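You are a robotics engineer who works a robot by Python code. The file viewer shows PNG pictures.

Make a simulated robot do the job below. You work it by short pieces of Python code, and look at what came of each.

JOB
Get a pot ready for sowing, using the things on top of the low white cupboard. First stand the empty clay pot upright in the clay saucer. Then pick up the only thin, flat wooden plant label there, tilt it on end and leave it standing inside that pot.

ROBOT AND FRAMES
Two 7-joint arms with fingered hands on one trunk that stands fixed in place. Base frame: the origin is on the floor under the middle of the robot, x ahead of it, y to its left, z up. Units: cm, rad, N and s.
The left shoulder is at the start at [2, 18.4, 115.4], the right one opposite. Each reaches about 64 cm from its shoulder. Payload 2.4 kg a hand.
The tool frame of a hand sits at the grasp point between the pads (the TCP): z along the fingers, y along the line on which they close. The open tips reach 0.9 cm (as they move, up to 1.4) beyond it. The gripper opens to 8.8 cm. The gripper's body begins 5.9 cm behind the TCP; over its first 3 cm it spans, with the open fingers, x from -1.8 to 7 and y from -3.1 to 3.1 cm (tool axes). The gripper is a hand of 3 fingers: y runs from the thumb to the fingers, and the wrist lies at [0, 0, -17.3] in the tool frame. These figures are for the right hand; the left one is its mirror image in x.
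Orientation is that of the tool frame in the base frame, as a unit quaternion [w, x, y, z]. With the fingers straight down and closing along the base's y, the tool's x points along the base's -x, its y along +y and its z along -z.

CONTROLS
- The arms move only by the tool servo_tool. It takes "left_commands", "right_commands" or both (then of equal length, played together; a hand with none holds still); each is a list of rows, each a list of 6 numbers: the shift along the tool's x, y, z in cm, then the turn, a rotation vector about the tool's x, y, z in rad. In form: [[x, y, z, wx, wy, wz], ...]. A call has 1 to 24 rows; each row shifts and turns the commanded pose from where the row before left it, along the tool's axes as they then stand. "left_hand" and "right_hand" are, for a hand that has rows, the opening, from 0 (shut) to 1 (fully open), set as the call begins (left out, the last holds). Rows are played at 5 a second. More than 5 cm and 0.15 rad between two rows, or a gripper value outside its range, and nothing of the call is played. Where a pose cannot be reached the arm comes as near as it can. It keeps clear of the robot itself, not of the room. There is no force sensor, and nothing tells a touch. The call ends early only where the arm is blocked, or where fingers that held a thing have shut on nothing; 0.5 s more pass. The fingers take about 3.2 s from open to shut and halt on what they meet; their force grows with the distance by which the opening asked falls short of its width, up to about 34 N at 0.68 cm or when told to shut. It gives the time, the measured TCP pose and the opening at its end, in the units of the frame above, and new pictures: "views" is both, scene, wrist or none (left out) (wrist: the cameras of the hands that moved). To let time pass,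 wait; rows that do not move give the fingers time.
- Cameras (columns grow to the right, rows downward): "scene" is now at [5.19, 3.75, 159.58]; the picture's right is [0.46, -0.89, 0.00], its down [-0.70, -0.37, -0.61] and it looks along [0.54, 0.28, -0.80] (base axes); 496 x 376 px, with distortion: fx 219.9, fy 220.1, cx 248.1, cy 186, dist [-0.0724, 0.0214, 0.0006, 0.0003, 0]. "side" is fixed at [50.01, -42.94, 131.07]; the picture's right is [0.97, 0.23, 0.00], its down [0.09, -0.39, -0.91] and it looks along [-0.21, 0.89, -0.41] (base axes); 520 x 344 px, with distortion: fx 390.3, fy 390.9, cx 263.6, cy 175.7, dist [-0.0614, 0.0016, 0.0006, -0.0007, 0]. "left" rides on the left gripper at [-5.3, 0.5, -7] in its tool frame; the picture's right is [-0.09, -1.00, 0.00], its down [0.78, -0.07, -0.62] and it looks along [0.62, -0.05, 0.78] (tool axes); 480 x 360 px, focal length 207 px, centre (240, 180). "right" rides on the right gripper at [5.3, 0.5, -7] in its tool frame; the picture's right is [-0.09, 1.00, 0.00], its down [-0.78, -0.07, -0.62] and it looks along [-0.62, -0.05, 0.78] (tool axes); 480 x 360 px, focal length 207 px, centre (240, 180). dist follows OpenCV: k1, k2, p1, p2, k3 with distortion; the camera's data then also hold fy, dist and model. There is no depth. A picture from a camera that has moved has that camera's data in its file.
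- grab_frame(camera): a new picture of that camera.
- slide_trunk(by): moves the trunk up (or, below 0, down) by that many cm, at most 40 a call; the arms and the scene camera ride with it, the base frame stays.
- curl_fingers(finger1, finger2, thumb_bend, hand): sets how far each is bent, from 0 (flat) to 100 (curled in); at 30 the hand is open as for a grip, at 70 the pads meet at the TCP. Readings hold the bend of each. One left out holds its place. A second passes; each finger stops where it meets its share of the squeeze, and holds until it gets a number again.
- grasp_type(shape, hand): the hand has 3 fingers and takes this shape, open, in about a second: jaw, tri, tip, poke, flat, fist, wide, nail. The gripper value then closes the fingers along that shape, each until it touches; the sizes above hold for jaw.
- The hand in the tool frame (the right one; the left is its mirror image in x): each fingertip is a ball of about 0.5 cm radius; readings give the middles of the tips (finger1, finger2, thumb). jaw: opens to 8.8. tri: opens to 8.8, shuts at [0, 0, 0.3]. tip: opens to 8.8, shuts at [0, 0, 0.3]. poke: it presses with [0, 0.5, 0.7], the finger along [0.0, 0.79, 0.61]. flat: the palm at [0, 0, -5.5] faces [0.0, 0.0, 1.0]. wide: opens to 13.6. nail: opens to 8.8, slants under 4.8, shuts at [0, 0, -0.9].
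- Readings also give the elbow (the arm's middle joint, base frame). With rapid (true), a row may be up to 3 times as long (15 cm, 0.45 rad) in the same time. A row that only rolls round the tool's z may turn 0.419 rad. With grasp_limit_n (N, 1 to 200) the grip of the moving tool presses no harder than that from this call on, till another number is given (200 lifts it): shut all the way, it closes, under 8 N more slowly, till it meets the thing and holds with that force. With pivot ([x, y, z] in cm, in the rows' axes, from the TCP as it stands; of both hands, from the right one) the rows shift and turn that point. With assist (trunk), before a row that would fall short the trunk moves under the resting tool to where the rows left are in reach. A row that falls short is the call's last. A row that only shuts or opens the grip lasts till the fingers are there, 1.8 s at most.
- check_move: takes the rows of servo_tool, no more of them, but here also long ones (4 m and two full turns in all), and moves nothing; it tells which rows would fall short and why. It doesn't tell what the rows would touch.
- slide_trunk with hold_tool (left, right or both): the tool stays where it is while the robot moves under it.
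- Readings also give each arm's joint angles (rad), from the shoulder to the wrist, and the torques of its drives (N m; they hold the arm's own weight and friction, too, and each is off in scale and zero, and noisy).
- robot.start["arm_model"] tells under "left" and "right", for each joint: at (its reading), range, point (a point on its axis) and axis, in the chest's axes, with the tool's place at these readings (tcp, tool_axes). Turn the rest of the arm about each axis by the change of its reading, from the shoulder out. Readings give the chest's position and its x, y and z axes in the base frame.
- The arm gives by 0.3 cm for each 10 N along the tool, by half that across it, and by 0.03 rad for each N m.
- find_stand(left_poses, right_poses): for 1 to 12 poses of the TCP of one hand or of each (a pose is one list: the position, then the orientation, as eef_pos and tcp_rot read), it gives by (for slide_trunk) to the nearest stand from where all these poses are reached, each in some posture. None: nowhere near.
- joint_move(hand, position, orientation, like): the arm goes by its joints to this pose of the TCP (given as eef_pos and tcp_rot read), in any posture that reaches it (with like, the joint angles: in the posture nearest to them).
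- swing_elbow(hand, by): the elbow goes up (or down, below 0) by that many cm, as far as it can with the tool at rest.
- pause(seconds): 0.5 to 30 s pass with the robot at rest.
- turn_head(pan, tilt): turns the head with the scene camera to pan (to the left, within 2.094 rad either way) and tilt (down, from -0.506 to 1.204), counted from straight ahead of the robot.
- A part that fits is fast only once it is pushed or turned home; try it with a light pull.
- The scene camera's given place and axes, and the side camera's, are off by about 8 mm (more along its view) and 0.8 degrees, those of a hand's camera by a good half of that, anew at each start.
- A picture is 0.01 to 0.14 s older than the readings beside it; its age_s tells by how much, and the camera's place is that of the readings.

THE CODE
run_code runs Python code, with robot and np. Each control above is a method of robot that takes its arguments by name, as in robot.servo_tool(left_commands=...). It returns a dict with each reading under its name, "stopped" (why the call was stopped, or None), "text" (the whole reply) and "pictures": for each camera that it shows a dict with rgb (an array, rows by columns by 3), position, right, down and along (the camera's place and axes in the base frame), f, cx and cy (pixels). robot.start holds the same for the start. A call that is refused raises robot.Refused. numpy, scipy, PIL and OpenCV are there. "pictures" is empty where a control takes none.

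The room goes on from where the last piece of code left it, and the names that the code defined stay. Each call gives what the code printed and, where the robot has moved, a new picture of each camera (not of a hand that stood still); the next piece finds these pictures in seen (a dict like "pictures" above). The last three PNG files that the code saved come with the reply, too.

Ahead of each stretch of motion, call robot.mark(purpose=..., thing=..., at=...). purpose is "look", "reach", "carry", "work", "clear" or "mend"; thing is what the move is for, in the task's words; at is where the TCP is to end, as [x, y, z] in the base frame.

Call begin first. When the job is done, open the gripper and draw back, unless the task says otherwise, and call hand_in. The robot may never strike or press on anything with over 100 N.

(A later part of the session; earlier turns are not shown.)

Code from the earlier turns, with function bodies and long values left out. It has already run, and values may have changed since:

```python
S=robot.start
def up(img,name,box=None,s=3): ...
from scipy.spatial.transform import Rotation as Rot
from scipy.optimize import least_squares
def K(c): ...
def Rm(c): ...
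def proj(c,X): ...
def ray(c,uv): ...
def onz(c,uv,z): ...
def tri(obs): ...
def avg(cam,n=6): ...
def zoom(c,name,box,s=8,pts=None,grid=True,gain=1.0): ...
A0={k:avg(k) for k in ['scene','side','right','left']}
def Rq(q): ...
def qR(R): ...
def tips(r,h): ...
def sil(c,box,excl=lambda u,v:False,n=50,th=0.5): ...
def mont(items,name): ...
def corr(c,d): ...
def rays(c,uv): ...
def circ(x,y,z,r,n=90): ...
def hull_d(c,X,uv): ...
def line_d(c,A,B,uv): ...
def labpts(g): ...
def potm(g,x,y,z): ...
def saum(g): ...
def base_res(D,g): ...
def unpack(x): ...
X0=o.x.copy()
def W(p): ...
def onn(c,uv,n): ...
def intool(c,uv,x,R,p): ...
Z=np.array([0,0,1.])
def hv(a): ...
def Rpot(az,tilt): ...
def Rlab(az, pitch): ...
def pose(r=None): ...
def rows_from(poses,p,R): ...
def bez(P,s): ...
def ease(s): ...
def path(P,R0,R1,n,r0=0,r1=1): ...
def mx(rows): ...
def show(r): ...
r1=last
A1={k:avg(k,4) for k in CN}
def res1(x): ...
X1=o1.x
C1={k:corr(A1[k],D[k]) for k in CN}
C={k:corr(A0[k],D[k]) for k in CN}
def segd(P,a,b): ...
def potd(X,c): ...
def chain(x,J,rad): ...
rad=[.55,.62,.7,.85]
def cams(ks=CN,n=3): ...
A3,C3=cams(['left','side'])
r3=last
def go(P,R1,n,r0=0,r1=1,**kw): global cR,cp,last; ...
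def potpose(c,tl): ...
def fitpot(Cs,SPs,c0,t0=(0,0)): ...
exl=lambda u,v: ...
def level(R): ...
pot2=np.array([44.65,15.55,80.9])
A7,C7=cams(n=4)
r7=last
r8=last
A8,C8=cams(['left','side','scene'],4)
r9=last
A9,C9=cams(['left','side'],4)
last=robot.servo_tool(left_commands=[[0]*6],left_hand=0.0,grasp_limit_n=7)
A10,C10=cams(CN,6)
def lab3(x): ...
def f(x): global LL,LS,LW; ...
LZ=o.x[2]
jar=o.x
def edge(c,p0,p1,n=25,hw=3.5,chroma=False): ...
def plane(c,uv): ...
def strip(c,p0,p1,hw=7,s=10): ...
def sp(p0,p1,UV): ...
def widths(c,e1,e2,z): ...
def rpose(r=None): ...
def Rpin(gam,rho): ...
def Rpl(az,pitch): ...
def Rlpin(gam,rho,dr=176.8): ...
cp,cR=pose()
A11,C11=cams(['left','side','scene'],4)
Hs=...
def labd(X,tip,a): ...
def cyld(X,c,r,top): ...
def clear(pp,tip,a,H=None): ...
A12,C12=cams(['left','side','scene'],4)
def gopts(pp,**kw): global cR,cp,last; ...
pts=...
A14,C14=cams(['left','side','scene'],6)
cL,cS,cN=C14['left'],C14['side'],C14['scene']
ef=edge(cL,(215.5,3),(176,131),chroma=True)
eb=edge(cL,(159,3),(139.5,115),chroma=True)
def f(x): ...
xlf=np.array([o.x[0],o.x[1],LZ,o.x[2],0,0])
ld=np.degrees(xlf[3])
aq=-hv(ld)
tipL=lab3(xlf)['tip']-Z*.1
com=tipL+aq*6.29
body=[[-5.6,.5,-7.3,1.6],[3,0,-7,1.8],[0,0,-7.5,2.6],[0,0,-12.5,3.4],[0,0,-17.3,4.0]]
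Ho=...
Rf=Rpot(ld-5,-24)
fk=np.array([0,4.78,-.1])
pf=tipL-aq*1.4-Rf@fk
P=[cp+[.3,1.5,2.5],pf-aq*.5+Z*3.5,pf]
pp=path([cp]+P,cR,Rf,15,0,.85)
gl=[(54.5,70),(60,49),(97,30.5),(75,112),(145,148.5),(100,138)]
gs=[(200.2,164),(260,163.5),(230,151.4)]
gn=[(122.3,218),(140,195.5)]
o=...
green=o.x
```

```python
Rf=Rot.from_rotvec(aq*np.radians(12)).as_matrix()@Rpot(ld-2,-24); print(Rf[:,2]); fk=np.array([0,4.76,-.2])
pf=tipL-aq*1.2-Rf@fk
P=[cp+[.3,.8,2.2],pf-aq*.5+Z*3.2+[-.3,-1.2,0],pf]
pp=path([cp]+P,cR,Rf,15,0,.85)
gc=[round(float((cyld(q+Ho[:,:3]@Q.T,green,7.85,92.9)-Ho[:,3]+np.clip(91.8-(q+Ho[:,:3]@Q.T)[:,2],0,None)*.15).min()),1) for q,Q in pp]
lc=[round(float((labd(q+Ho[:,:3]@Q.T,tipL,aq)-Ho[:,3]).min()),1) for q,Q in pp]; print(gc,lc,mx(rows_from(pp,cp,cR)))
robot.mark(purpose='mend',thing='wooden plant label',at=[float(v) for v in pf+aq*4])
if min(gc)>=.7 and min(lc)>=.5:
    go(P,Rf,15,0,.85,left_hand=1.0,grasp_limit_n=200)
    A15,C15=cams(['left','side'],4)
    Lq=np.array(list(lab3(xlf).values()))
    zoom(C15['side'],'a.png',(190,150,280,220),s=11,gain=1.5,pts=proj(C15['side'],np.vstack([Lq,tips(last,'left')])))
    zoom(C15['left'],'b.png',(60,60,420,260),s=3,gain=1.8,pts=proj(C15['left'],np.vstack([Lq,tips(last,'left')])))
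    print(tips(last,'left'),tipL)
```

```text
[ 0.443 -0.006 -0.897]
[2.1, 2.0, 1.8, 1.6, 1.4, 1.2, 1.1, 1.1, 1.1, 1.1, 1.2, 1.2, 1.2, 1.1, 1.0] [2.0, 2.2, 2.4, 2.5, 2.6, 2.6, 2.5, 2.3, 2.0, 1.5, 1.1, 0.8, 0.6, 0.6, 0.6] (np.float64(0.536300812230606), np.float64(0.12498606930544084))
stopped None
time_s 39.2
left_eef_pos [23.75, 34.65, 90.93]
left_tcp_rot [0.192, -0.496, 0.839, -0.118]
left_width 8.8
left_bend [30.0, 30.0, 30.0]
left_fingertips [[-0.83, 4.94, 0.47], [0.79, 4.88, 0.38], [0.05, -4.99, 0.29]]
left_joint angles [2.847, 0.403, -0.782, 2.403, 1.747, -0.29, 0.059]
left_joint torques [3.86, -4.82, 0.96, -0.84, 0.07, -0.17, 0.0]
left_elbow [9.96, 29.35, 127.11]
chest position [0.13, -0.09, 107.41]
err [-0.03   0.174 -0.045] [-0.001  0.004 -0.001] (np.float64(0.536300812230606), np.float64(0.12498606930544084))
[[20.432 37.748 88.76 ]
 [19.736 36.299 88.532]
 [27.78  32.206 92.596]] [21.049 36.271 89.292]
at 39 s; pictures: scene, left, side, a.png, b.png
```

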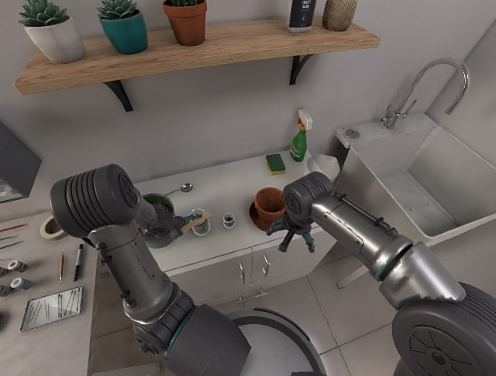

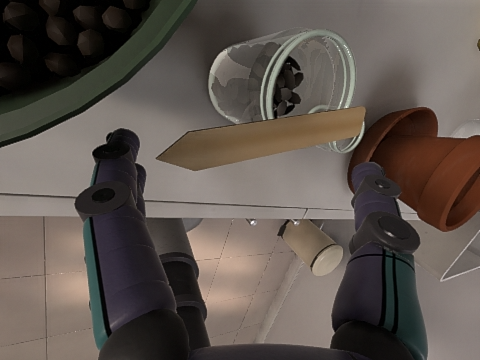

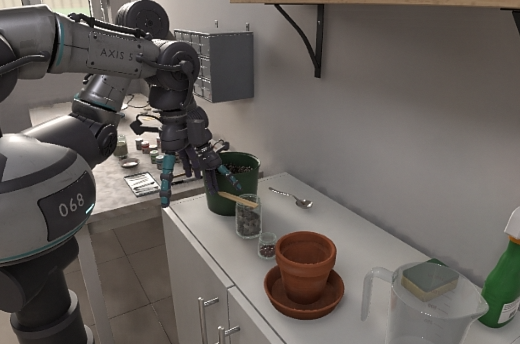

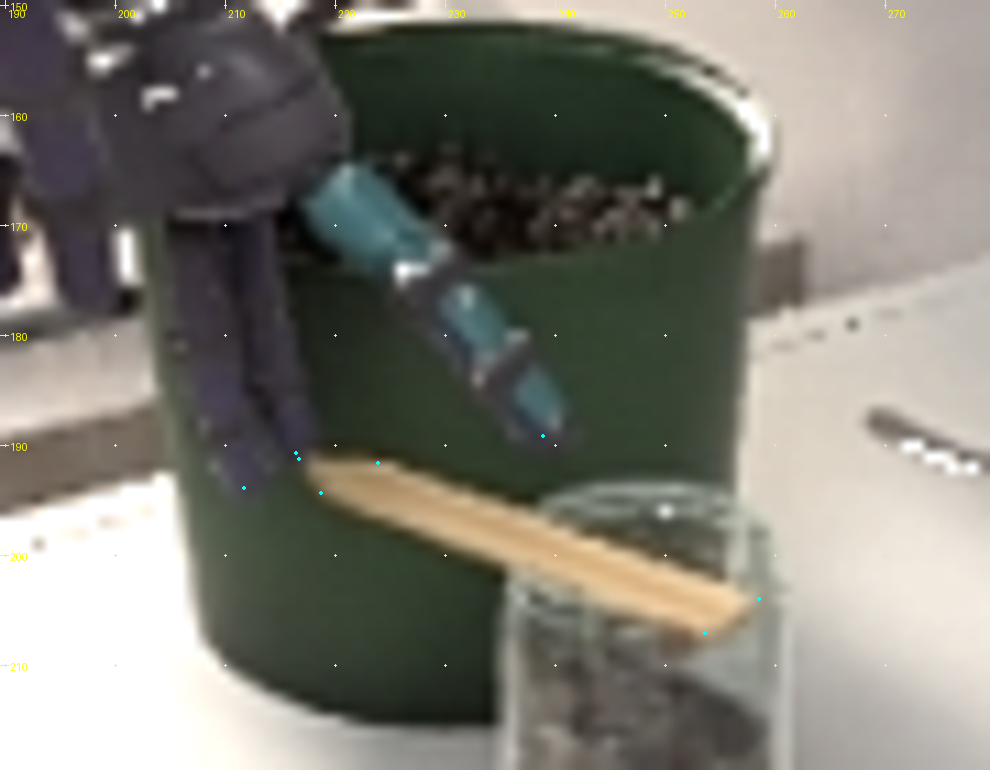

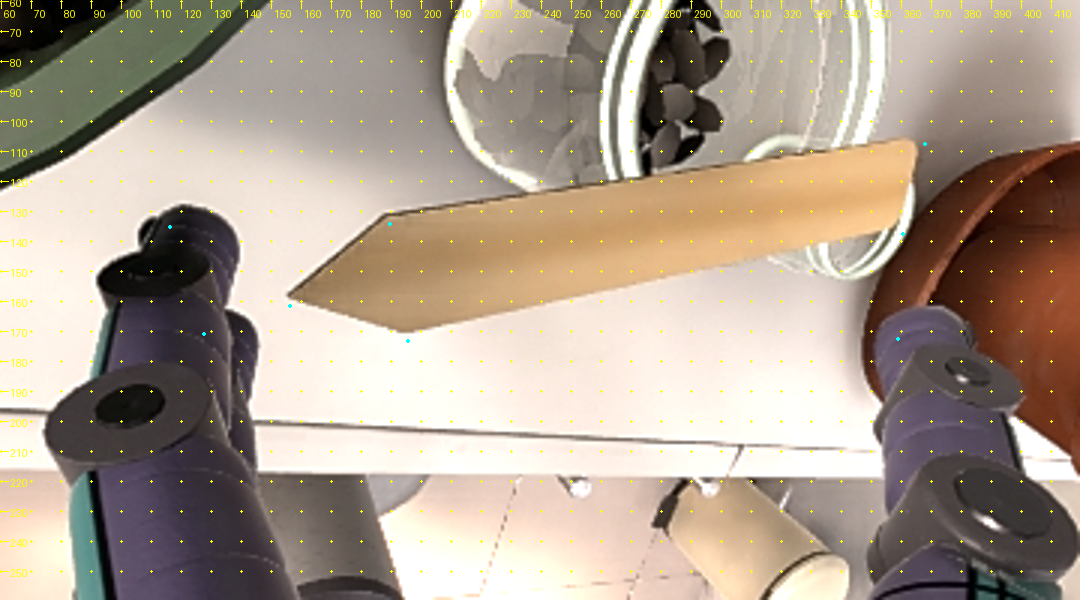

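```python
bn=hv(ld-90)
e1=cp+aq*1.5+bn*.08; e2=e1+hv(ld-180-9)*2.5
go([e1+aq*.2,e2],Rf,10)
A16,C16=cams(['left','side','scene'],5)
Lq2=Lq+aq*2.5
zoom(C16['side'],'a.png',(200,160,290,230),s=11,gain=1.5,pts=proj(C16['side'],np.vstack([Lq2,tips(last,'left')])))
zoom(C16['left'],'b.png',(90,70,380,220),s=5,gain=1.8,pts=proj(C16['left'],np.vstack([Lq2,tips(last,'left')])))
```

```text
stopped None
time_s 41.4
left_eef_pos [27.23, 32.59, 91.01]
left_tcp_rot [0.192, -0.494, 0.84, -0.118]
left_width 8.8
left_bend [30.0, 30.0, 30.0]
left_fingertips [[-0.83, 4.94, 0.47], [0.79, 4.88, 0.38], [0.05, -4.99, 0.29]]
left_joint angles [2.702, 0.276, -0.635, 2.346, 1.792, -0.347, 0.222]
left_joint torques [6.21, -4.0, 0.37, -0.66, -0.04, -0.03, 0.07]
left_elbow [13.53, 26.7, 126.89]
chest position [0.14, -0.09, 107.36]
err [-0.042  0.027  0.035] [ 0.     0.004 -0.005] (np.float64(0.5328108955384465), np.float64(1.6902132554902218e-16))
at 41 s; pictures: scene, left, side, a.png, b.png
```

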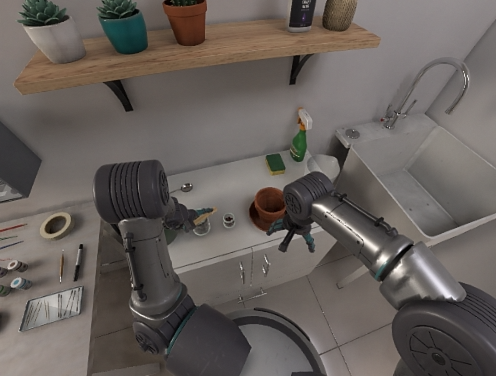

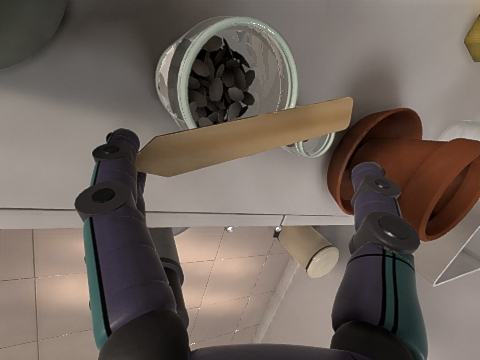

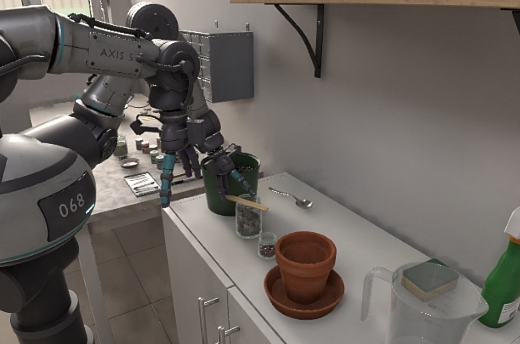

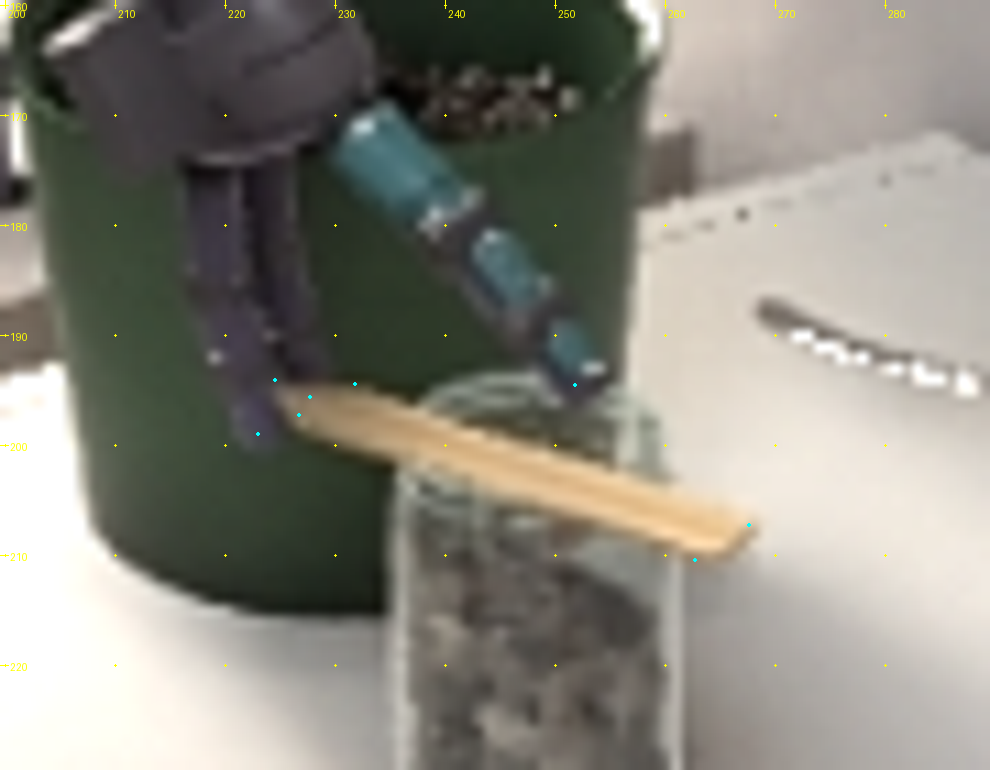

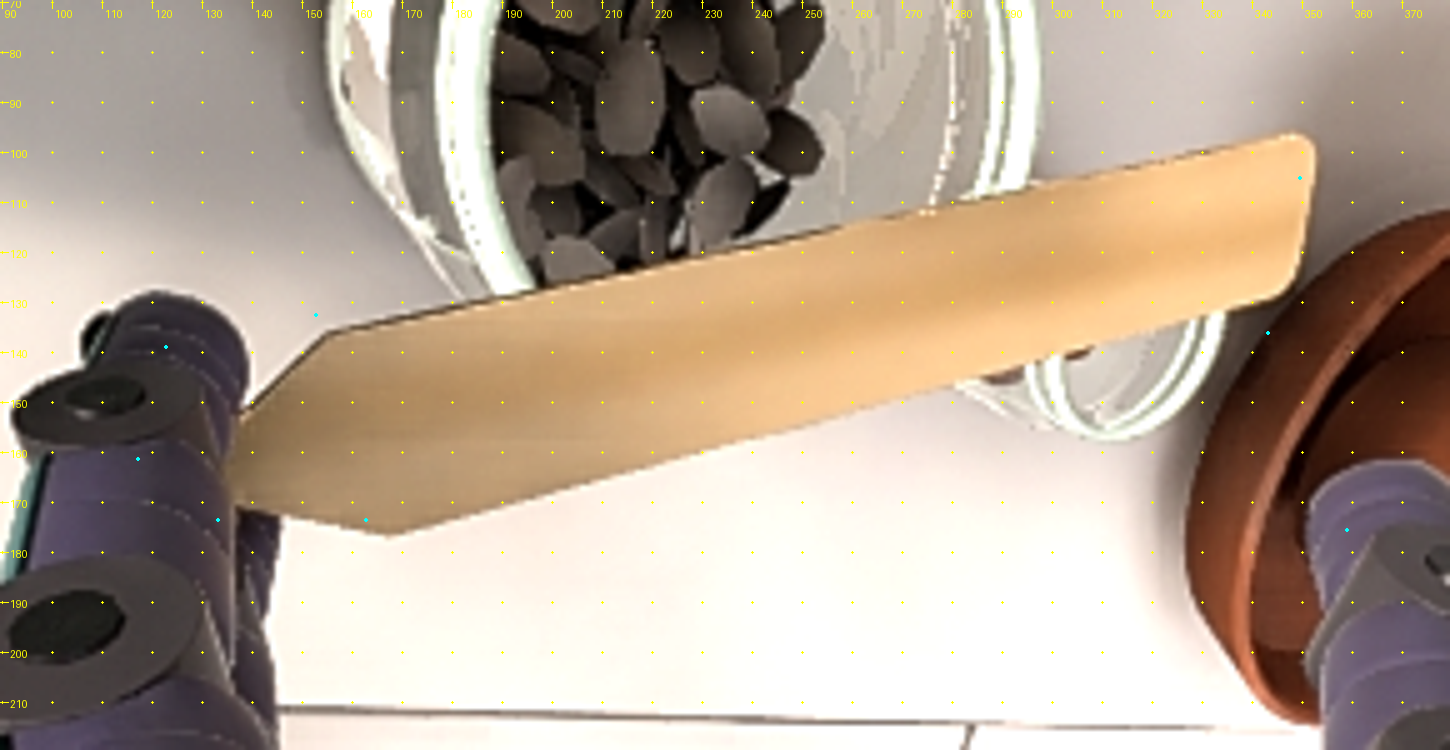

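```python
cL,cS=C16['left'],C16['side']
def f(x):
    Lq=lab3([x[0],x[1],LZ,x[2],0,0])
    return np.r_[(proj(cL,[Lq[k] for k in ['f','b','sf','sb']])-[(347.8,128.3),(353.6,95),(167,176.7),(155,136.3)]).ravel()/2,(proj(cS,[Lq['f'],Lq['b']])-[(265,210.5),(269,207)]).ravel()]
o=least_squares(f,[34,30.5,2.8]); print(o.x,o.fun); xlf=np.array([o.x[0],o.x[1],LZ,o.x[2],0,0])
ld=np.degrees(xlf[3]); aq=-hv(ld); tipL=lab3(xlf)['tip']-Z*.1; com=tipL+aq*6.29
print(ld,tipL,com,np.linalg.norm(com[:2]-jar[:2]))
GAM,RHO=68,10
Qn=Rlpin(GAM,RHO,ld); tn=tipL+aq*(LL-1.5)+Z*.25-Qn[:,2]*.15
print(tn,'wrist',tn-17.3*Qn[:,2],Rot.from_matrix(cR.T@Qn).magnitude())
upP=[cp-aq*1.2+Z*.6,cp-aq*.3+Z*3.2]
pp1=path([cp]+upP,cR,cR,4)
pre=tn-Qn[:,2]*2.6
P2=[upP[-1]+[2,-2,2.5],pre+[-.5,-2.5,3],pre]
pp2=path([upP[-1]]+P2,cR,Qn,18)
clear(pp1,tipL,aq,Ho); clear(pp2[:7],tipL,aq,Ho); print(); clear(pp2+[(tn,Qn)],tipL,aq,Hs); print(mx(rows_from(pp2,upP[-1],cR)))
az=-10
print(robot.check_move(left_commands=rows_from([pp1[-1]]+pp2+[(tn,Qn),(tn+Z*5,Qn),(pot2+hv(az)*3.8+Z*21,Rlab(az,105-GAM)),(pot2+hv(az)*3.8+Z*10.7,Rlab(az,105-GAM))],cp,cR))['text'])
```

```text
[34.433 30.781  2.781] [-0.492 -0.338 -0.751  0.327  0.434 -0.35   0.338  0.051 -0.313 -0.779  0.092 -0.584]
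159.36053484271886 [23.342 34.958 89.292] [29.229 32.741 89.292] 1.774022157002662
[33.034 31.162 89.566] wrist [33.53  14.095 92.351] 1.9796786720422315
[26.9 32.7 91.3] {'lab': -0.5, 'jar': 1.9, 'small': 8.4, 'green': 3.5, 'pot': 14.3}
[26.6 32.8 92.1] {'lab': 0.0, 'jar': 2.3, 'small': 9.2, 'green': 3.4, 'pot': 14.7}
[26.7 32.8 93.3] {'lab': 1.0, 'jar': 2.7, 'small': 10.3, 'green': 3.4, 'pot': 14.9}
[27.  32.7 94.2] {'lab': 1.8, 'jar': 3.2, 'small': 11.1, 'green': 3.6, 'pot': 14.9}
[27.1 32.5 94.4] {'lab': 2.2, 'jar': 3.4, 'small': 11.0, 'green': 3.6, 'pot': 14.6}
[27.4 32.3 94.6] {'lab': 2.7, 'jar': 3.8, 'small': 10.8, 'green': 3.8, 'pot': 14.2}
[27.7 32.  94.8] {'lab': 3.2, 'jar': 4.1, 'small': 10.6, 'green': 4.1, 'pot': 13.6}
[28.1 31.6 94.9] {'lab': 3.8, 'jar': 4.5, 'small': 10.2, 'green': 4.6, 'pot': 12.9}
[28.5 31.1 95. ] {'lab': 4.4, 'jar': 4.9, 'small': 9.6, 'green': 5.3, 'pot': 12.1}
[29.  30.6 95. ] {'lab': 5.0, 'jar': 5.3, 'small': 9.0, 'green': 6.1, 'pot': 11.3}
[29.5 30.  94.8] {'lab': 4.7, 'jar': 5.7, 'small': 8.2, 'green': 7.0, 'pot': 10.5}

[27.1 32.5 94.4] {'lab': 3.0, 'jar': 3.4, 'small': 11.1, 'green': 4.8, 'pot': 16.5}
[27.4 32.3 94.6] {'lab': 3.3, 'jar': 3.7, 'small': 11.0, 'green': 5.2, 'pot': 16.1}
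[27.7 32.  94.8] {'lab': 3.7, 'jar': 4.0, 'small': 10.8, 'green': 5.7, 'pot': 15.5}
[28.1 31.6 94.9] {'lab': 4.1, 'jar': 4.3, 'small': 10.5, 'green': 6.4, 'pot': 14.8}
[28.5 31.1 95. ] {'lab': 4.5, 'jar': 4.6, 'small': 10.1, 'green': 7.1, 'pot': 14.0}
[29.  30.6 95. ] {'lab': 4.7, 'jar': 4.9, 'small': 9.6, 'green': 8.0, 'pot': 13.1}
[29.5 30.  94.8] {'lab': 4.7, 'jar': 5.1, 'small': 9.0, 'green': 8.8, 'pot': 11.9}
[30.1 29.5 94.5] {'lab': 4.4, 'jar': 5.1, 'small': 8.4, 'green': 9.6, 'pot': 10.8}
[30.6 28.9 94.1] {'lab': 4.0, 'jar': 5.1, 'small': 7.6, 'green': 10.3, 'pot': 9.6}
[31.1 28.5 93.7] {'lab': 3.7, 'jar': 5.1, 'small': 6.8, 'green': 11.0, 'pot': 8.7}
[31.6 28.2 93.1] {'lab': 3.3, 'jar': 5.0, 'small': 6.0, 'green': 11.5, 'pot': 8.0}
[32.  28.  92.6] {'lab': 3.0, 'jar': 4.9, 'small': 5.2, 'green': 12.0, 'pot': 7.6}
[32.4 27.9 92. ] {'lab': 2.8, 'jar': 4.8, 'small': 4.4, 'green': 12.4, 'pot': 5.8}
[32.6 27.9 91.4] {'lab': 2.5, 'jar': 4.6, 'small': 3.6, 'green': 12.7, 'pot': 4.2}
[32.8 28.  91. ] {'lab': 2.3, 'jar': 4.4, 'small': 2.9, 'green': 12.8, 'pot': 2.9}
[33.  28.2 90.5] {'lab': 2.2, 'jar': 4.1, 'small': 2.4, 'green': 12.9, 'pot': 2.0}
[33.1 28.4 90.2] {'lab': 2.1, 'jar': 3.8, 'small': 1.9, 'green': 12.9, 'pot': 1.5}
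[33.1 28.6 90. ] {'lab': 2.1, 'jar': 3.6, 'small': 1.6, 'green': 12.9, 'pot': 1.3}
[33.  31.2 89.6] {'lab': 1.7, 'jar': 1.5, 'small': 1.0, 'green': 10.8, 'pot': 2.0}
(np.float64(0.8402550574485914), np.float64(0.14528506029390884))
left hand would fall short: row 13 (row 13: the arm would meet the other arm; short by 0.6 cm and 0.122 rad; another posture of the arm reaches the last pose; with assist the robot looks for a place from which the rows are in reach)
left fingertips at the last pose, as now bent (base frame): [[50.0, 19.7, 92.0], [49.1, 19.8, 90.7], [47.8, 10.0, 91.4]]
at 41 s; pictures: scene, side
```

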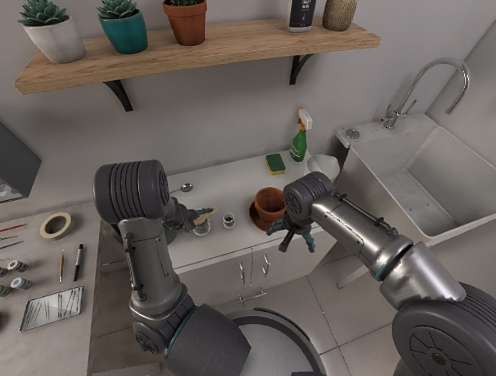

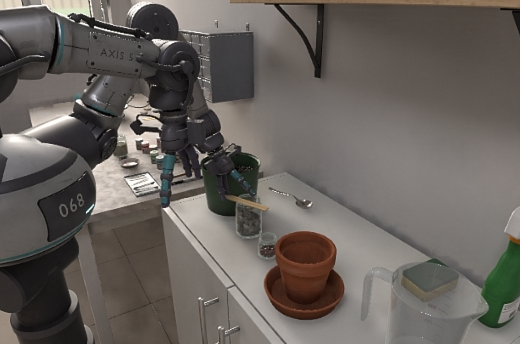

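```python
GAM,RHO=72,13
Qn=Rlpin(GAM,RHO,ld); tn=tipL+aq*(LL-1.5)+Z*.3-Qn[:,2]*.15; pre=tn-Qn[:,2]*2.4
robot.mark(purpose='mend',thing='wooden plant label',at=[float(v) for v in tn])
rp,rR=rpose()
pp1=path([cp]+[cp-aq*1.5+Z*.6,cp-aq*.2+Z*3.2],cR,cR,6)
rrows=rows_from(path([rp,rp+[0,-10,0]],rR,rR,6),rp,rR); lrows=rows_from(pp1,cp,cR)
ck=robot.check_move(left_commands=lrows,right_commands=rrows); print(ck['text'])
if 'every row is in reach' in ck['text']:
    last=robot.servo_tool(left_commands=lrows,right_commands=rrows); cp,cR=pp1[-1]; show(last)
P2=[cp+[2,-2,1.5],pre+[-.5,-2.0,2.5],pre]
pp2=path([cp]+P2,cR,Qn,18); print(mx(rows_from(pp2,cp,cR)))
clear(pp2[:6],tipL,aq,Ho);clear(pp2[-4:]+[(tn,Qn)],tipL,aq,Hs)
for az in (-30,-10,10,30,50):
    print(az,robot.check_move(left_commands=rows_from(pp2+[(tn,Qn),(tn+Z*5,Qn),(pot2+hv(az)*3.8+Z*21,Rlab(az,105-GAM)),(pot2+hv(az)*3.8+Z*10.7,Rlab(az,105-GAM))],cp,cR))['text'].split('\n')[0])
A17,C17=cams(['side'],3); zoom(C17['side'],'a.png',(200,160,290,230),s=9,gain=1.5,pts=proj(C17['side'],list(lab3(xlf).values())))
```

```text
every row is in reach
left fingertips at the last pose, as now bent (base frame): [[23.8, 35.8, 92.1], [23.1, 34.4, 91.7], [31.1, 30.3, 95.9]]
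right fingertips at the last pose, as now bent (base frame): [[26.4, -0.5, 105.9], [28.0, -0.5, 105.9], [27.2, -10.4, 106.0]]
stopped None
time_s 43.0
left_eef_pos [27.11, 32.71, 94.19]
left_tcp_rot [0.193, -0.496, 0.838, -0.118]
left_width 8.8
left_bend [30.0, 30.0, 30.0]
left_fingertips [[-0.83, 4.94, 0.47], [0.79, 4.88, 0.38], [0.05, -4.99, 0.29]]
left_joint angles [2.749, 0.106, -0.724, 2.344, 1.463, -0.469, 0.6]
left_joint torques [5.92, -2.17, -0.14, -0.81, 0.12, 0.04, -0.05]
left_elbow [12.79, 22.65, 128.23]
chest position [0.13, -0.09, 107.35]
(np.float64(0.7712100308703237), np.float64(0.14428311272784503))
[27.2 32.5 94.3] {'lab': 2.1, 'jar': 3.3, 'small': 10.9, 'green': 3.7, 'pot': 14.5}
[27.5 32.2 94.4] {'lab': 2.5, 'jar': 3.5, 'small': 10.7, 'green': 3.8, 'pot': 14.0}
[27.8 31.9 94.5] {'lab': 3.0, 'jar': 3.8, 'small': 10.3, 'green': 4.1, 'pot': 13.4}
[28.1 31.6 94.6] {'lab': 3.4, 'jar': 4.0, 'small': 9.8, 'green': 4.5, 'pot': 12.7}
[28.6 31.1 94.6] {'lab': 3.9, 'jar': 4.3, 'small': 9.2, 'green': 5.1, 'pot': 12.0}
[29.  30.7 94.5] {'lab': 4.4, 'jar': 4.7, 'small': 8.5, 'green': 5.8, 'pot': 11.2}
[32.7 28.4 90.9] {'lab': 2.2, 'jar': 4.1, 'small': 3.0, 'green': 12.4, 'pot': 3.5}
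[32.8 28.5 90.6] {'lab': 2.1, 'jar': 3.9, 'small': 2.6, 'green': 12.5, 'pot': 2.6}
[32.9 28.7 90.3] {'lab': 2.0, 'jar': 3.6, 'small': 2.2, 'green': 12.5, 'pot': 2.1}
[32.9 28.8 90.1] {'lab': 1.9, 'jar': 3.4, 'small': 1.9, 'green': 12.5, 'pot': 1.8}
[33.  31.2 89.6] {'lab': 1.6, 'jar': 1.6, 'small': 1.3, 'green': 10.7, 'pot': 3.4}
-30 every row is in reach
-10 every row is in reach
10 left hand would fall short: row 21, 22 (row 21: joint 2, 7 at its end (1 is at the shoulder); short by 5.3 cm and 0.384 rad; another posture of the arm reaches the last pose; with assist the robot looks for a place from which the rows are in reach)
30 left hand would fall short: row 21, 22 (row 21: joint 2, 7 at its end (1 is at the shoulder); short by 5.7 cm and 0.419 rad; another posture of the arm reaches the last pose; with assist the robot looks for a place from which the rows are in reach)
50 left hand would fall short: row 21, 22 (row 21: joint 2, 7 at its end (1 is at the shoulder); short by 7.0 cm and 0.541 rad; another posture of the arm reaches the last pose; with assist the robot looks for a place from which the rows are in reach)
at 43 s; pictures: scene, right, left, side, a.png
```

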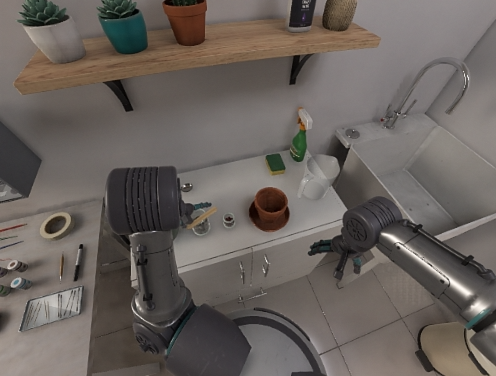

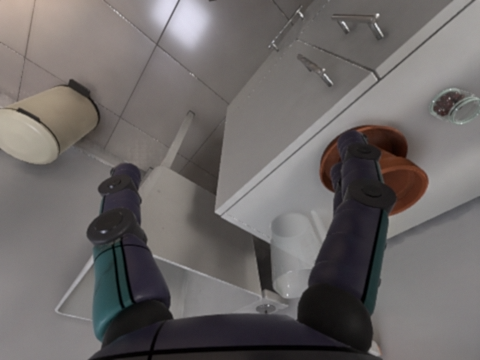

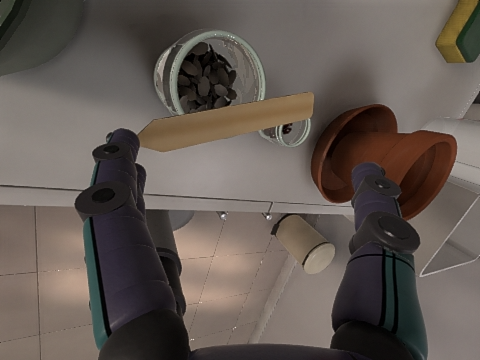

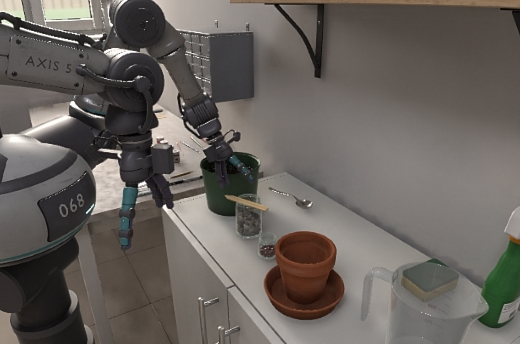

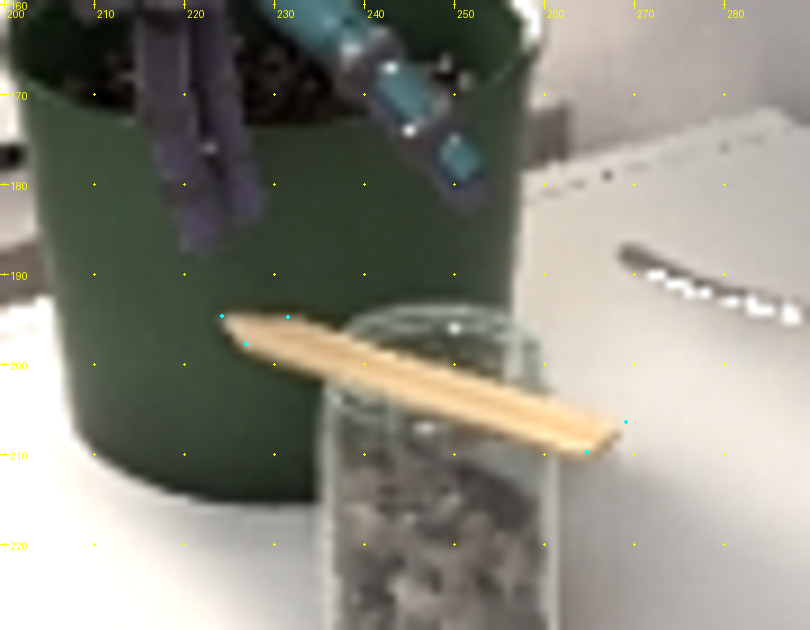

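```python
robot.mark(purpose='reach',thing='wooden plant label',at=[float(v) for v in tn])
pre=tn-Qn[:,2]*1.5
P2=[cp+[2,-2,1.5],pre+[-.3,-4.0,1.8],pre]
pp2=path([cp]+P2,cR,Qn,18)
def minclear(pp,H):
    o=[]
    for q,Q in pp:
        X=q+H[:,:3]@Q.T
        o.append([(v-H[:,3]).min() for v in (labd(X,tipL,aq),cyld(X,jar,3.15,89.2),cyld(X,np.array([35.4,27.1]),2.3,84.6),cyld(X,pot2,5.45,90.7))])
    return np.min(o,0)
mc=minclear(pp2,Hs); mo=minclear(pp2[:10],Ho); print(mc,mo)
if mc.min()>1.2 and mo.min()>1:
    go(P2,Qn,18,left_hand=0.37)
    A18,C18=cams(['left','side','scene'],5)
    Lq=np.array(list(lab3(xlf).values()))
    zoom(C18['side'],'a.png',(210,170,310,270),s=9,gain=1.5,pts=proj(C18['side'],np.vstack([Lq,tips(last,'left')])))
    zoom(C18['left'],'b.png',(150,80,350,280),s=5,gain=1.8,pts=proj(C18['left'],np.vstack([Lq,tips(last,'left')])))
    zoom(C18['scene'],'c.png',(175,185,265,255),s=10,gain=1.4,pts=proj(C18['scene'],np.vstack([Lq,tips(last,'left')])))
```

```text
[1.551 2.674 1.693 2.371] [2.116 3.298 4.517 8.591]
stopped None
time_s 47.0
left_eef_pos [32.99, 29.73, 89.94]
left_tcp_rot [-0.012, 0.044, 0.777, 0.628]
left_width 3.26
left_bend [55.0, 55.0, 55.0]
left_fingertips [[-0.83, 2.05, 0.38], [0.79, 2.13, 0.46], [-0.04, -2.17, 0.32]]
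left_joint angles [1.981, -0.33, -0.075, 1.731, -1.229, -1.234, 2.773]
left_joint torques [9.44, 0.06, -0.81, -0.69, -0.06, -0.36, 0.0]
left_elbow [24.04, 10.91, 114.14]
chest position [0.14, -0.09, 107.35]
err [ 0.022  0.031 -0.005] [ 0.003  0.004 -0.   ] (np.float64(0.8331422236826037), np.float64(0.14428311272784503))
at 47 s; pictures: scene, left, side, a.png, b.png, c.png
```

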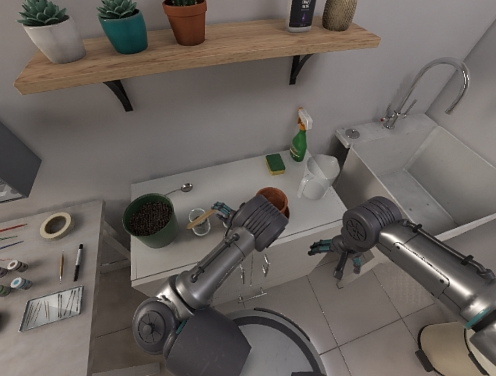

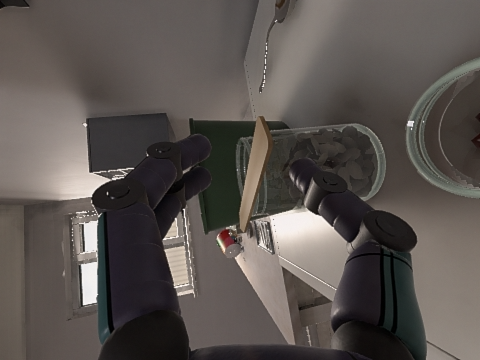

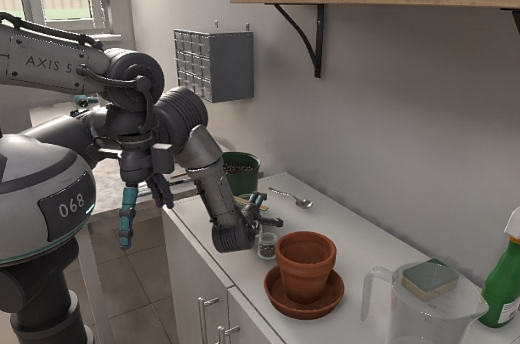

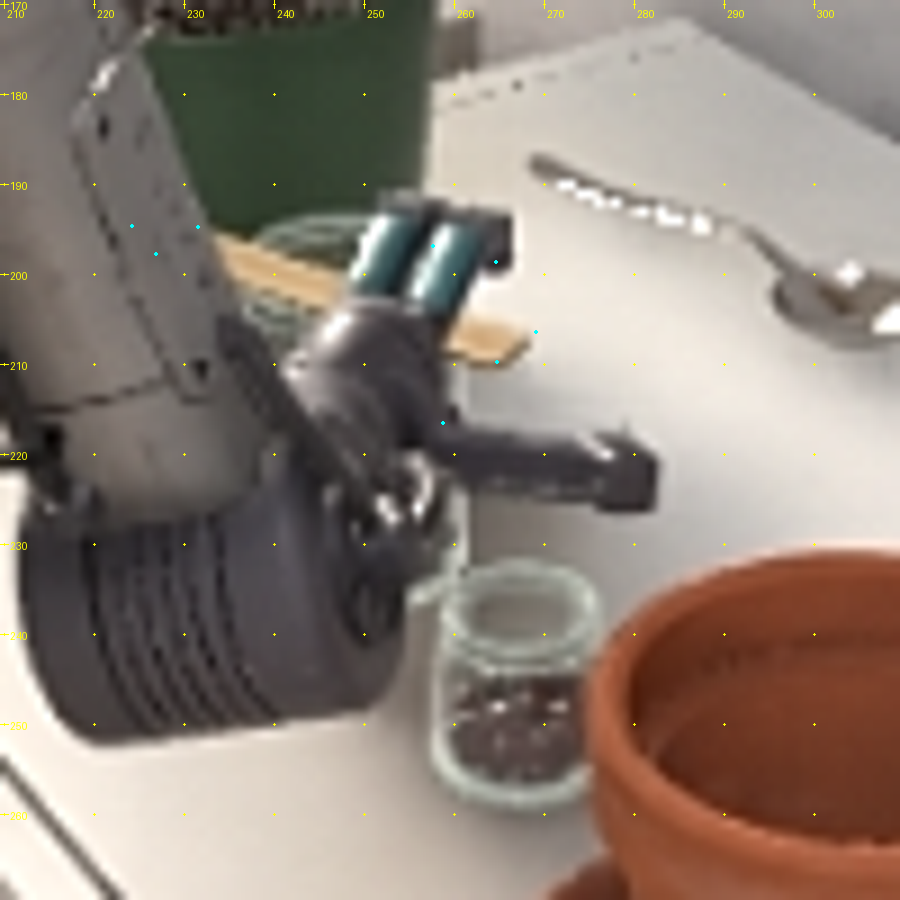

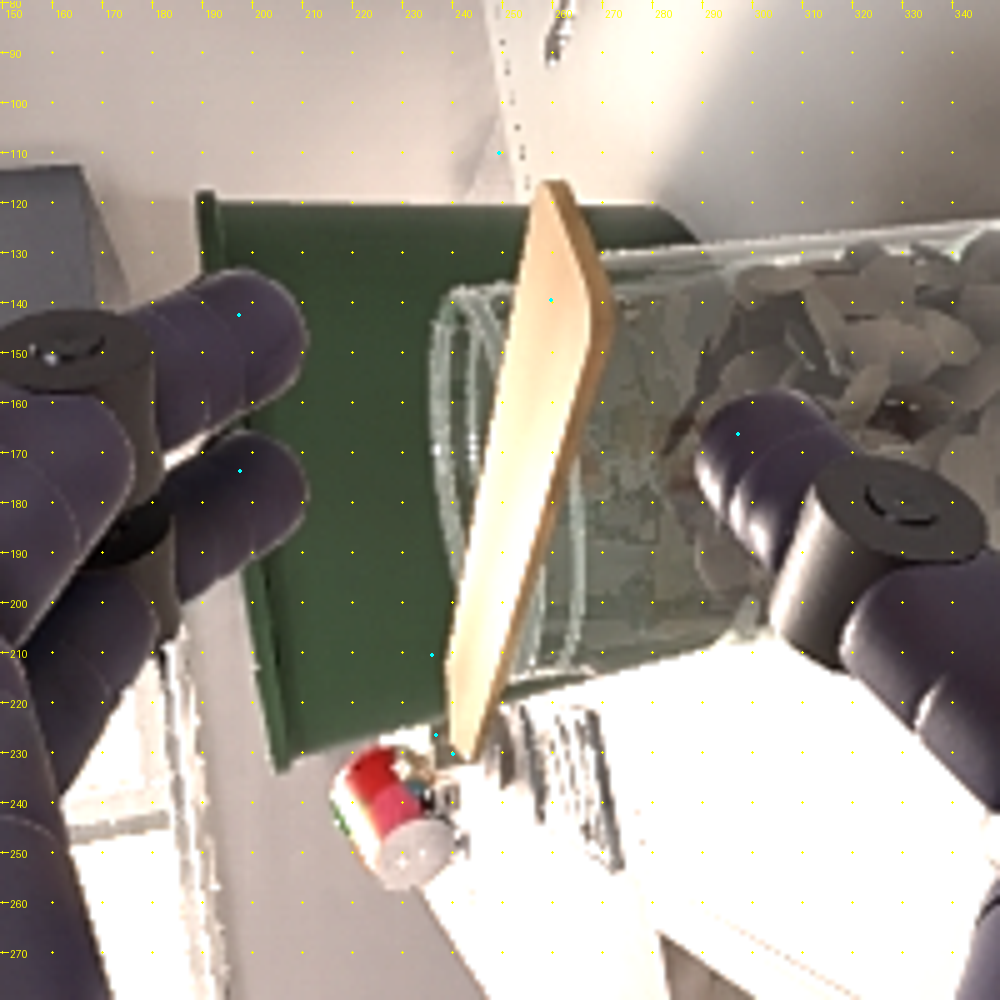

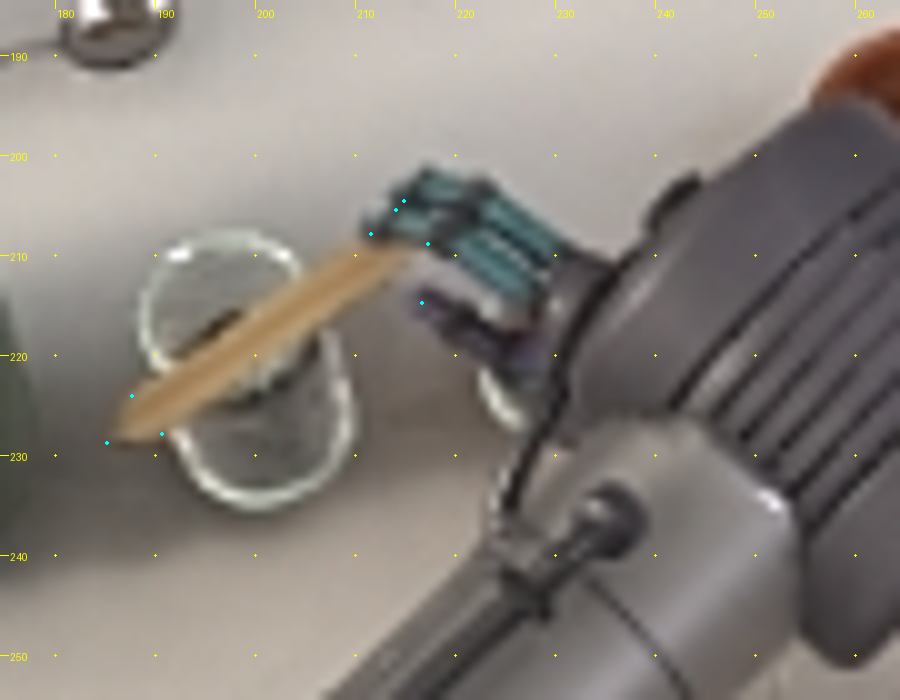

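```python
r18=last
OBS=[(A8,0,dict(f=(270.7,105.3),b=(232,102.5),tip=(234.5,230),sf=(246.3,221.8),sb=(224.8,220.8))),
(A9,0,dict(f=(276,144.8),b=(228,141.5),tip=(232.5,262.3),sf=(246.3,255),sb=(221.5,254.3))),
(A10,1,dict(tip=(312.5,263.8),sf=(317,257),sb=(295,262))),
(A11,1,dict(tip=(291.7,234.3))),
(A12,1,dict(tip=(176.3,109.5),sf=(201,61),sb=(138.5,55.5))),
(A14,2,dict(sb=(137.7,125.3))),
(A15,2,dict(tip=(155,158),sf=(194.5,170.3),sb=(187.5,131.5),b=(365.7,105),f=(359,134.5))),
(A16,3,dict(f=(347.8,128.3),b=(353.6,95),sf=(167,176.7),sb=(155,136.3))),
(A18,3,dict(f=(269.3,142),b=(257.3,113.5),sf=(243,231.7),sb=(238.3,212),tip=(239.5,228)))]
FX=[(1,'side',dict(tip=(211,195),f=(258.3,203.2),b=(260.6,199.7))),(2,'side',dict(f=(254,207.5),b=(258.7,204),tip=(216.8,191))),(3,'side',dict(f=(265,210.3),b=(269,206.8),tip=(224,194.3)))]
FT=np.array([(-.8,4.9,.36,122.5,143.5),(.8,4.9,.36,132,175),(0,-5.01,.29,365.5,176),(-.8,2.85,.37,176,146.5),(.8,2.85,.37,180.5,177),(0,-3.05,.25,320.5,172),(-.8,2.48,.34,187.5,147),(.8,2.48,.34,191,177.5),(0,-2.6,.23,310,171.5),(-.8,2.12,.37,196.5,147.5),(.8,2.12,.37,199.5,178),(0,-2.22,.26,302,171)])
# nominal mount from several readings
ms=[(A0,S),(A1,r1),(A3,r3),(A7,r7),(A8,r8),(A9,r9),(A18,r18)]
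mp=[(A['left']['position']-pose(r)[0])@pose(r)[1] for A,r in ms]; mr=Rot.from_matrix([Rm(A['left'])@pose(r)[1] for A,r in ms]); print(np.array(mp),(mr*mr.mean().inv()).as_rotvec())
MT=dict(A0['left']); MT['position']=np.mean(mp,0); MT['right'],MT['down'],MT['along']=mr.mean().as_matrix()
def res2(x):
    R=res1(x[:len(X1)]); D,g=unpack(x[:len(X0)]); y=x[len(X1):]
    for k in ('tipsleft','t1l'): R.pop(k)
    Ls=[labpts(g)]+[labpts({**g,'lx':y[3*i],'ly':y[3*i+1],'la':y[3*i+2]}) for i in range(3)]
    for j,(A,i,ob) in enumerate(OBS):
        nz=y[9+6*j:15+6*j]; R['n%d'%j]=nz/[.06,.06,.06,.003,.003,.003]
        R['o%d'%j]=(proj(corr(A['left'],D['left']+nz),[Ls[i][k] for k in ob])-list(ob.values())).ravel()/.8
    for i,cn,ob in FX: R['s%d'%i]=(proj(corr(A0[cn],D[cn]),[Ls[i][k] for k in ob])-list(ob.values())).ravel()/.6
    R['ft']=(proj(corr(MT,D['left']),FT[:,:3])-FT[:,3:]).ravel()/3.5
    cs=corr(A0['side'],D['side'])
    R['st']=(proj(cs,np.vstack([tips(r8,'left'),tips(r9,'left')]))-[(269.7,194.2),(265.8,190.3),(247.8,197.6),(269.5,205.5),(265.6,201.9),(247.8,209.6)]).ravel()/.6
    return R
x0=np.r_[X1,32.2,33.45,3.085,31.86,31.4,2.719,34.43,30.78,2.781,np.zeros(6*len(OBS))]
o2=least_squares(lambda x:np.concatenate(list(res2(x).values())),x0,x_scale='jac',max_nfev=15)
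X2=o2.x; D2,g2=unpack(X2[:len(X0)]); print(D2,{k:round(float(v),2) for k,v in g2.items()},X2[len(X0):len(X1)+9])
RR=res2(X2)
for k,v in RR.items(): print(k,round(np.sqrt((v**2).mean()),2),end='; ')
print(RR['n8'],RR['o8'],RR['ft'].reshape(-1,2).T)
y=X2[len(X1):]; LD=labpts({**g2,'lx':y[6],'ly':y[7],'la':y[8]})
c=corr(A18['left'],D2['left']+y[-6:]); ct=corr(MT,D2['left'])
toT=lambda X:((X-c['position'])@Rm(c).T)@Rm(ct)+ct['position']
p,R=pose()
for k,v in LD.items(): print(k,v,toT(v),(v-p)@R)
```

```text
[[-5.22   0.374 -6.989]
 [-5.425  0.446 -6.843]
 [-5.342  0.488 -6.857]
 [-5.341  0.311 -6.939]
 [-5.413  0.374 -6.973]
 [-5.359  0.36  -7.089]
 [-5.278  0.425 -7.133]] [[ 0.001 -0.001 -0.   ]
 [-0.001  0.001 -0.   ]
 [-0.     0.001  0.001]
 [-0.001 -0.001  0.001]
 [ 0.    -0.001 -0.002]
 [-0.     0.002 -0.   ]
 [ 0.001 -0.     0.001]]
{'scene': array([-0.167, -0.2  ,  0.135, -0.004,  0.005, -0.003]), 'side': array([ 0.448,  0.128,  0.668, -0.005,  0.008,  0.006]), 'right': array([ 0.149,  0.119, -0.133, -0.006,  0.004,  0.005]), 'left': array([-0.483,  0.123,  0.451, -0.003,  0.007,  0.006])} {'zt': 80.16, 'px': 51.6, 'py': 44.54, 'ph': 9.75, 'pR': 5.45, 'pR2': 5.35, 'pc': 2.28, 'pr1': 5.03, 'pr0': 3.36, 'sx': 44.74, 'sy': 15.58, 'sh': 2.59, 'sR': 7.35, 'sr': 6.34, 'gx': 31.2, 'gy': 15.76, 'kx': 3.3, 'ky': 43.88, 'lx': 33.26, 'ly': 30.45, 'lz': 89.23, 'la': 2.36, 'lw': 1.78, 'll': 11.89, 'ls': 10.42} [46.291 45.406  4.694  4.808  1.8   32.124 33.598  3.091 31.879 31.55   2.724 34.383 30.775  2.78 ]
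prscene 0.42; prside 0.72; prright 0.75; prleft 1.08; tipsside 0.4; tipsscene 0.48; tipsright 0.29; gapside 0.62; gapright 0.41; gapscene 1.25; gapleft 0.8; corside 0.23; corleft 0.2; er 0.38; es 1.06; ed 0.02; lfside 0.51; lfright 0.75; lfscene 0.39; lfleft 0.54; lbside 0.16; lbright 0.28; lbscene 0.28; ltside 0.2; ltleft 0.45; lsleft 0.36; lel 0.58; ler 0.57; potside 0.19; sauside 0.23; potscene 0.19; sauscene 0.13; potright 0.4; sauright 0.27; pot1side 0.47; pot1left 0.33; pot1scene 0.24; t1 0.66; it 0.46; il 0.27; n0 0.17; o0 0.17; n1 0.38; o1 0.33; n2 0.22; o2 0.63; n3 0.42; o3 0.6; n4 0.25; o4 0.33; n5 0.23; o5 0.23; n6 0.53; o6 0.41; n7 0.6; o7 0.49; n8 0.66; o8 0.63; s1 0.3; s2 0.36; s3 0.62; ft 0.3; st 0.38; [-1.268 -0.798 -0.228  0.299  0.107 -0.481] [-1.17   0.45  -0.224 -1.165  0.461  0.314  0.814  0.111  0.259 -0.046] [[-0.046  0.12  -0.245  0.373  0.184  0.003 -0.178 -0.385  0.067 -0.02  -0.39  -0.227]
 [-0.36   0.2    0.005 -0.176  0.414  0.504 -0.017  0.54   0.54  -0.086  0.417  0.401]]
f [34.069 29.945 89.234] [-1.14  -0.662  0.538] [-1.116 -0.553  0.398]
b [34.697 31.605 89.234] [-1.679 -0.268  2.183] [-1.653 -0.156  2.043]
tip [23.258 34.983 89.234] [ 9.892 -0.501  5.07 ] [ 9.919 -0.41   4.924]
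sf [24.319 33.633 89.234] [ 8.765 -0.693  3.789] [ 8.791 -0.602  3.644]
sb [24.947 35.293 89.234] [ 8.226 -0.299  5.434] [ 8.254 -0.205  5.289]
at 47 s; pictures: none, as the robot has not moved
```

```python
D,g=D2,g2; LW,LL,LS,LZ=g['lw'],g['ll'],g['ls'],g['lz']; zt=g['zt']
tn=cp+cR@np.array([0.05,-.17,1.56])
robot.mark(purpose='reach',thing='wooden plant label',at=[float(v) for v in tn])
go([tn],Qn,4)
A19,C19=cams(['left','side','scene'],5)
Lq=np.array(list(LD.values()))
zoom(C19['left'],'b.png',(150,80,350,280),s=5,gain=1.8,pts=proj(C19['left'],np.vstack([Lq,tips(last,'left')])))
zoom(C19['scene'],'c.png',(175,185,265,255),s=10,gain=1.4,pts=proj(C19['scene'],np.vstack([Lq,tips(last,'left')])))
p,R=pose(); print((Lq-p)@R)
```

```text
stopped None
time_s 48.2
left_eef_pos [32.93, 31.32, 89.51]
left_tcp_rot [-0.014, 0.044, 0.778, 0.627]
left_width 3.26
left_bend [55.0, 55.0, 55.0]
left_fingertips [[-0.83, 2.05, 0.38], [0.79, 2.13, 0.46], [-0.04, -2.17, 0.32]]
left_joint angles [1.962, -0.194, -0.016, 1.733, -1.365, -1.309, 2.826]
left_joint torques [9.77, 0.75, -0.59, -0.4, -0.12, -0.2, 0.09]
left_elbow [24.55, 13.75, 113.92]
chest position [-0.04, -0.04, 107.52]
err [-0.033  0.131  0.061] [0.    0.007 0.003] (np.float64(0.48818177736772783), np.float64(1.1888681017305412e-16))
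[[-1.226 -0.46  -1.246]
 [-1.767 -0.057  0.396]
 [ 9.796 -0.33   3.312]
 [ 8.671 -0.523  2.03 ]
 [ 8.13  -0.119  3.672]]
at 48 s; pictures: scene, left, side, b.png, c.png
```

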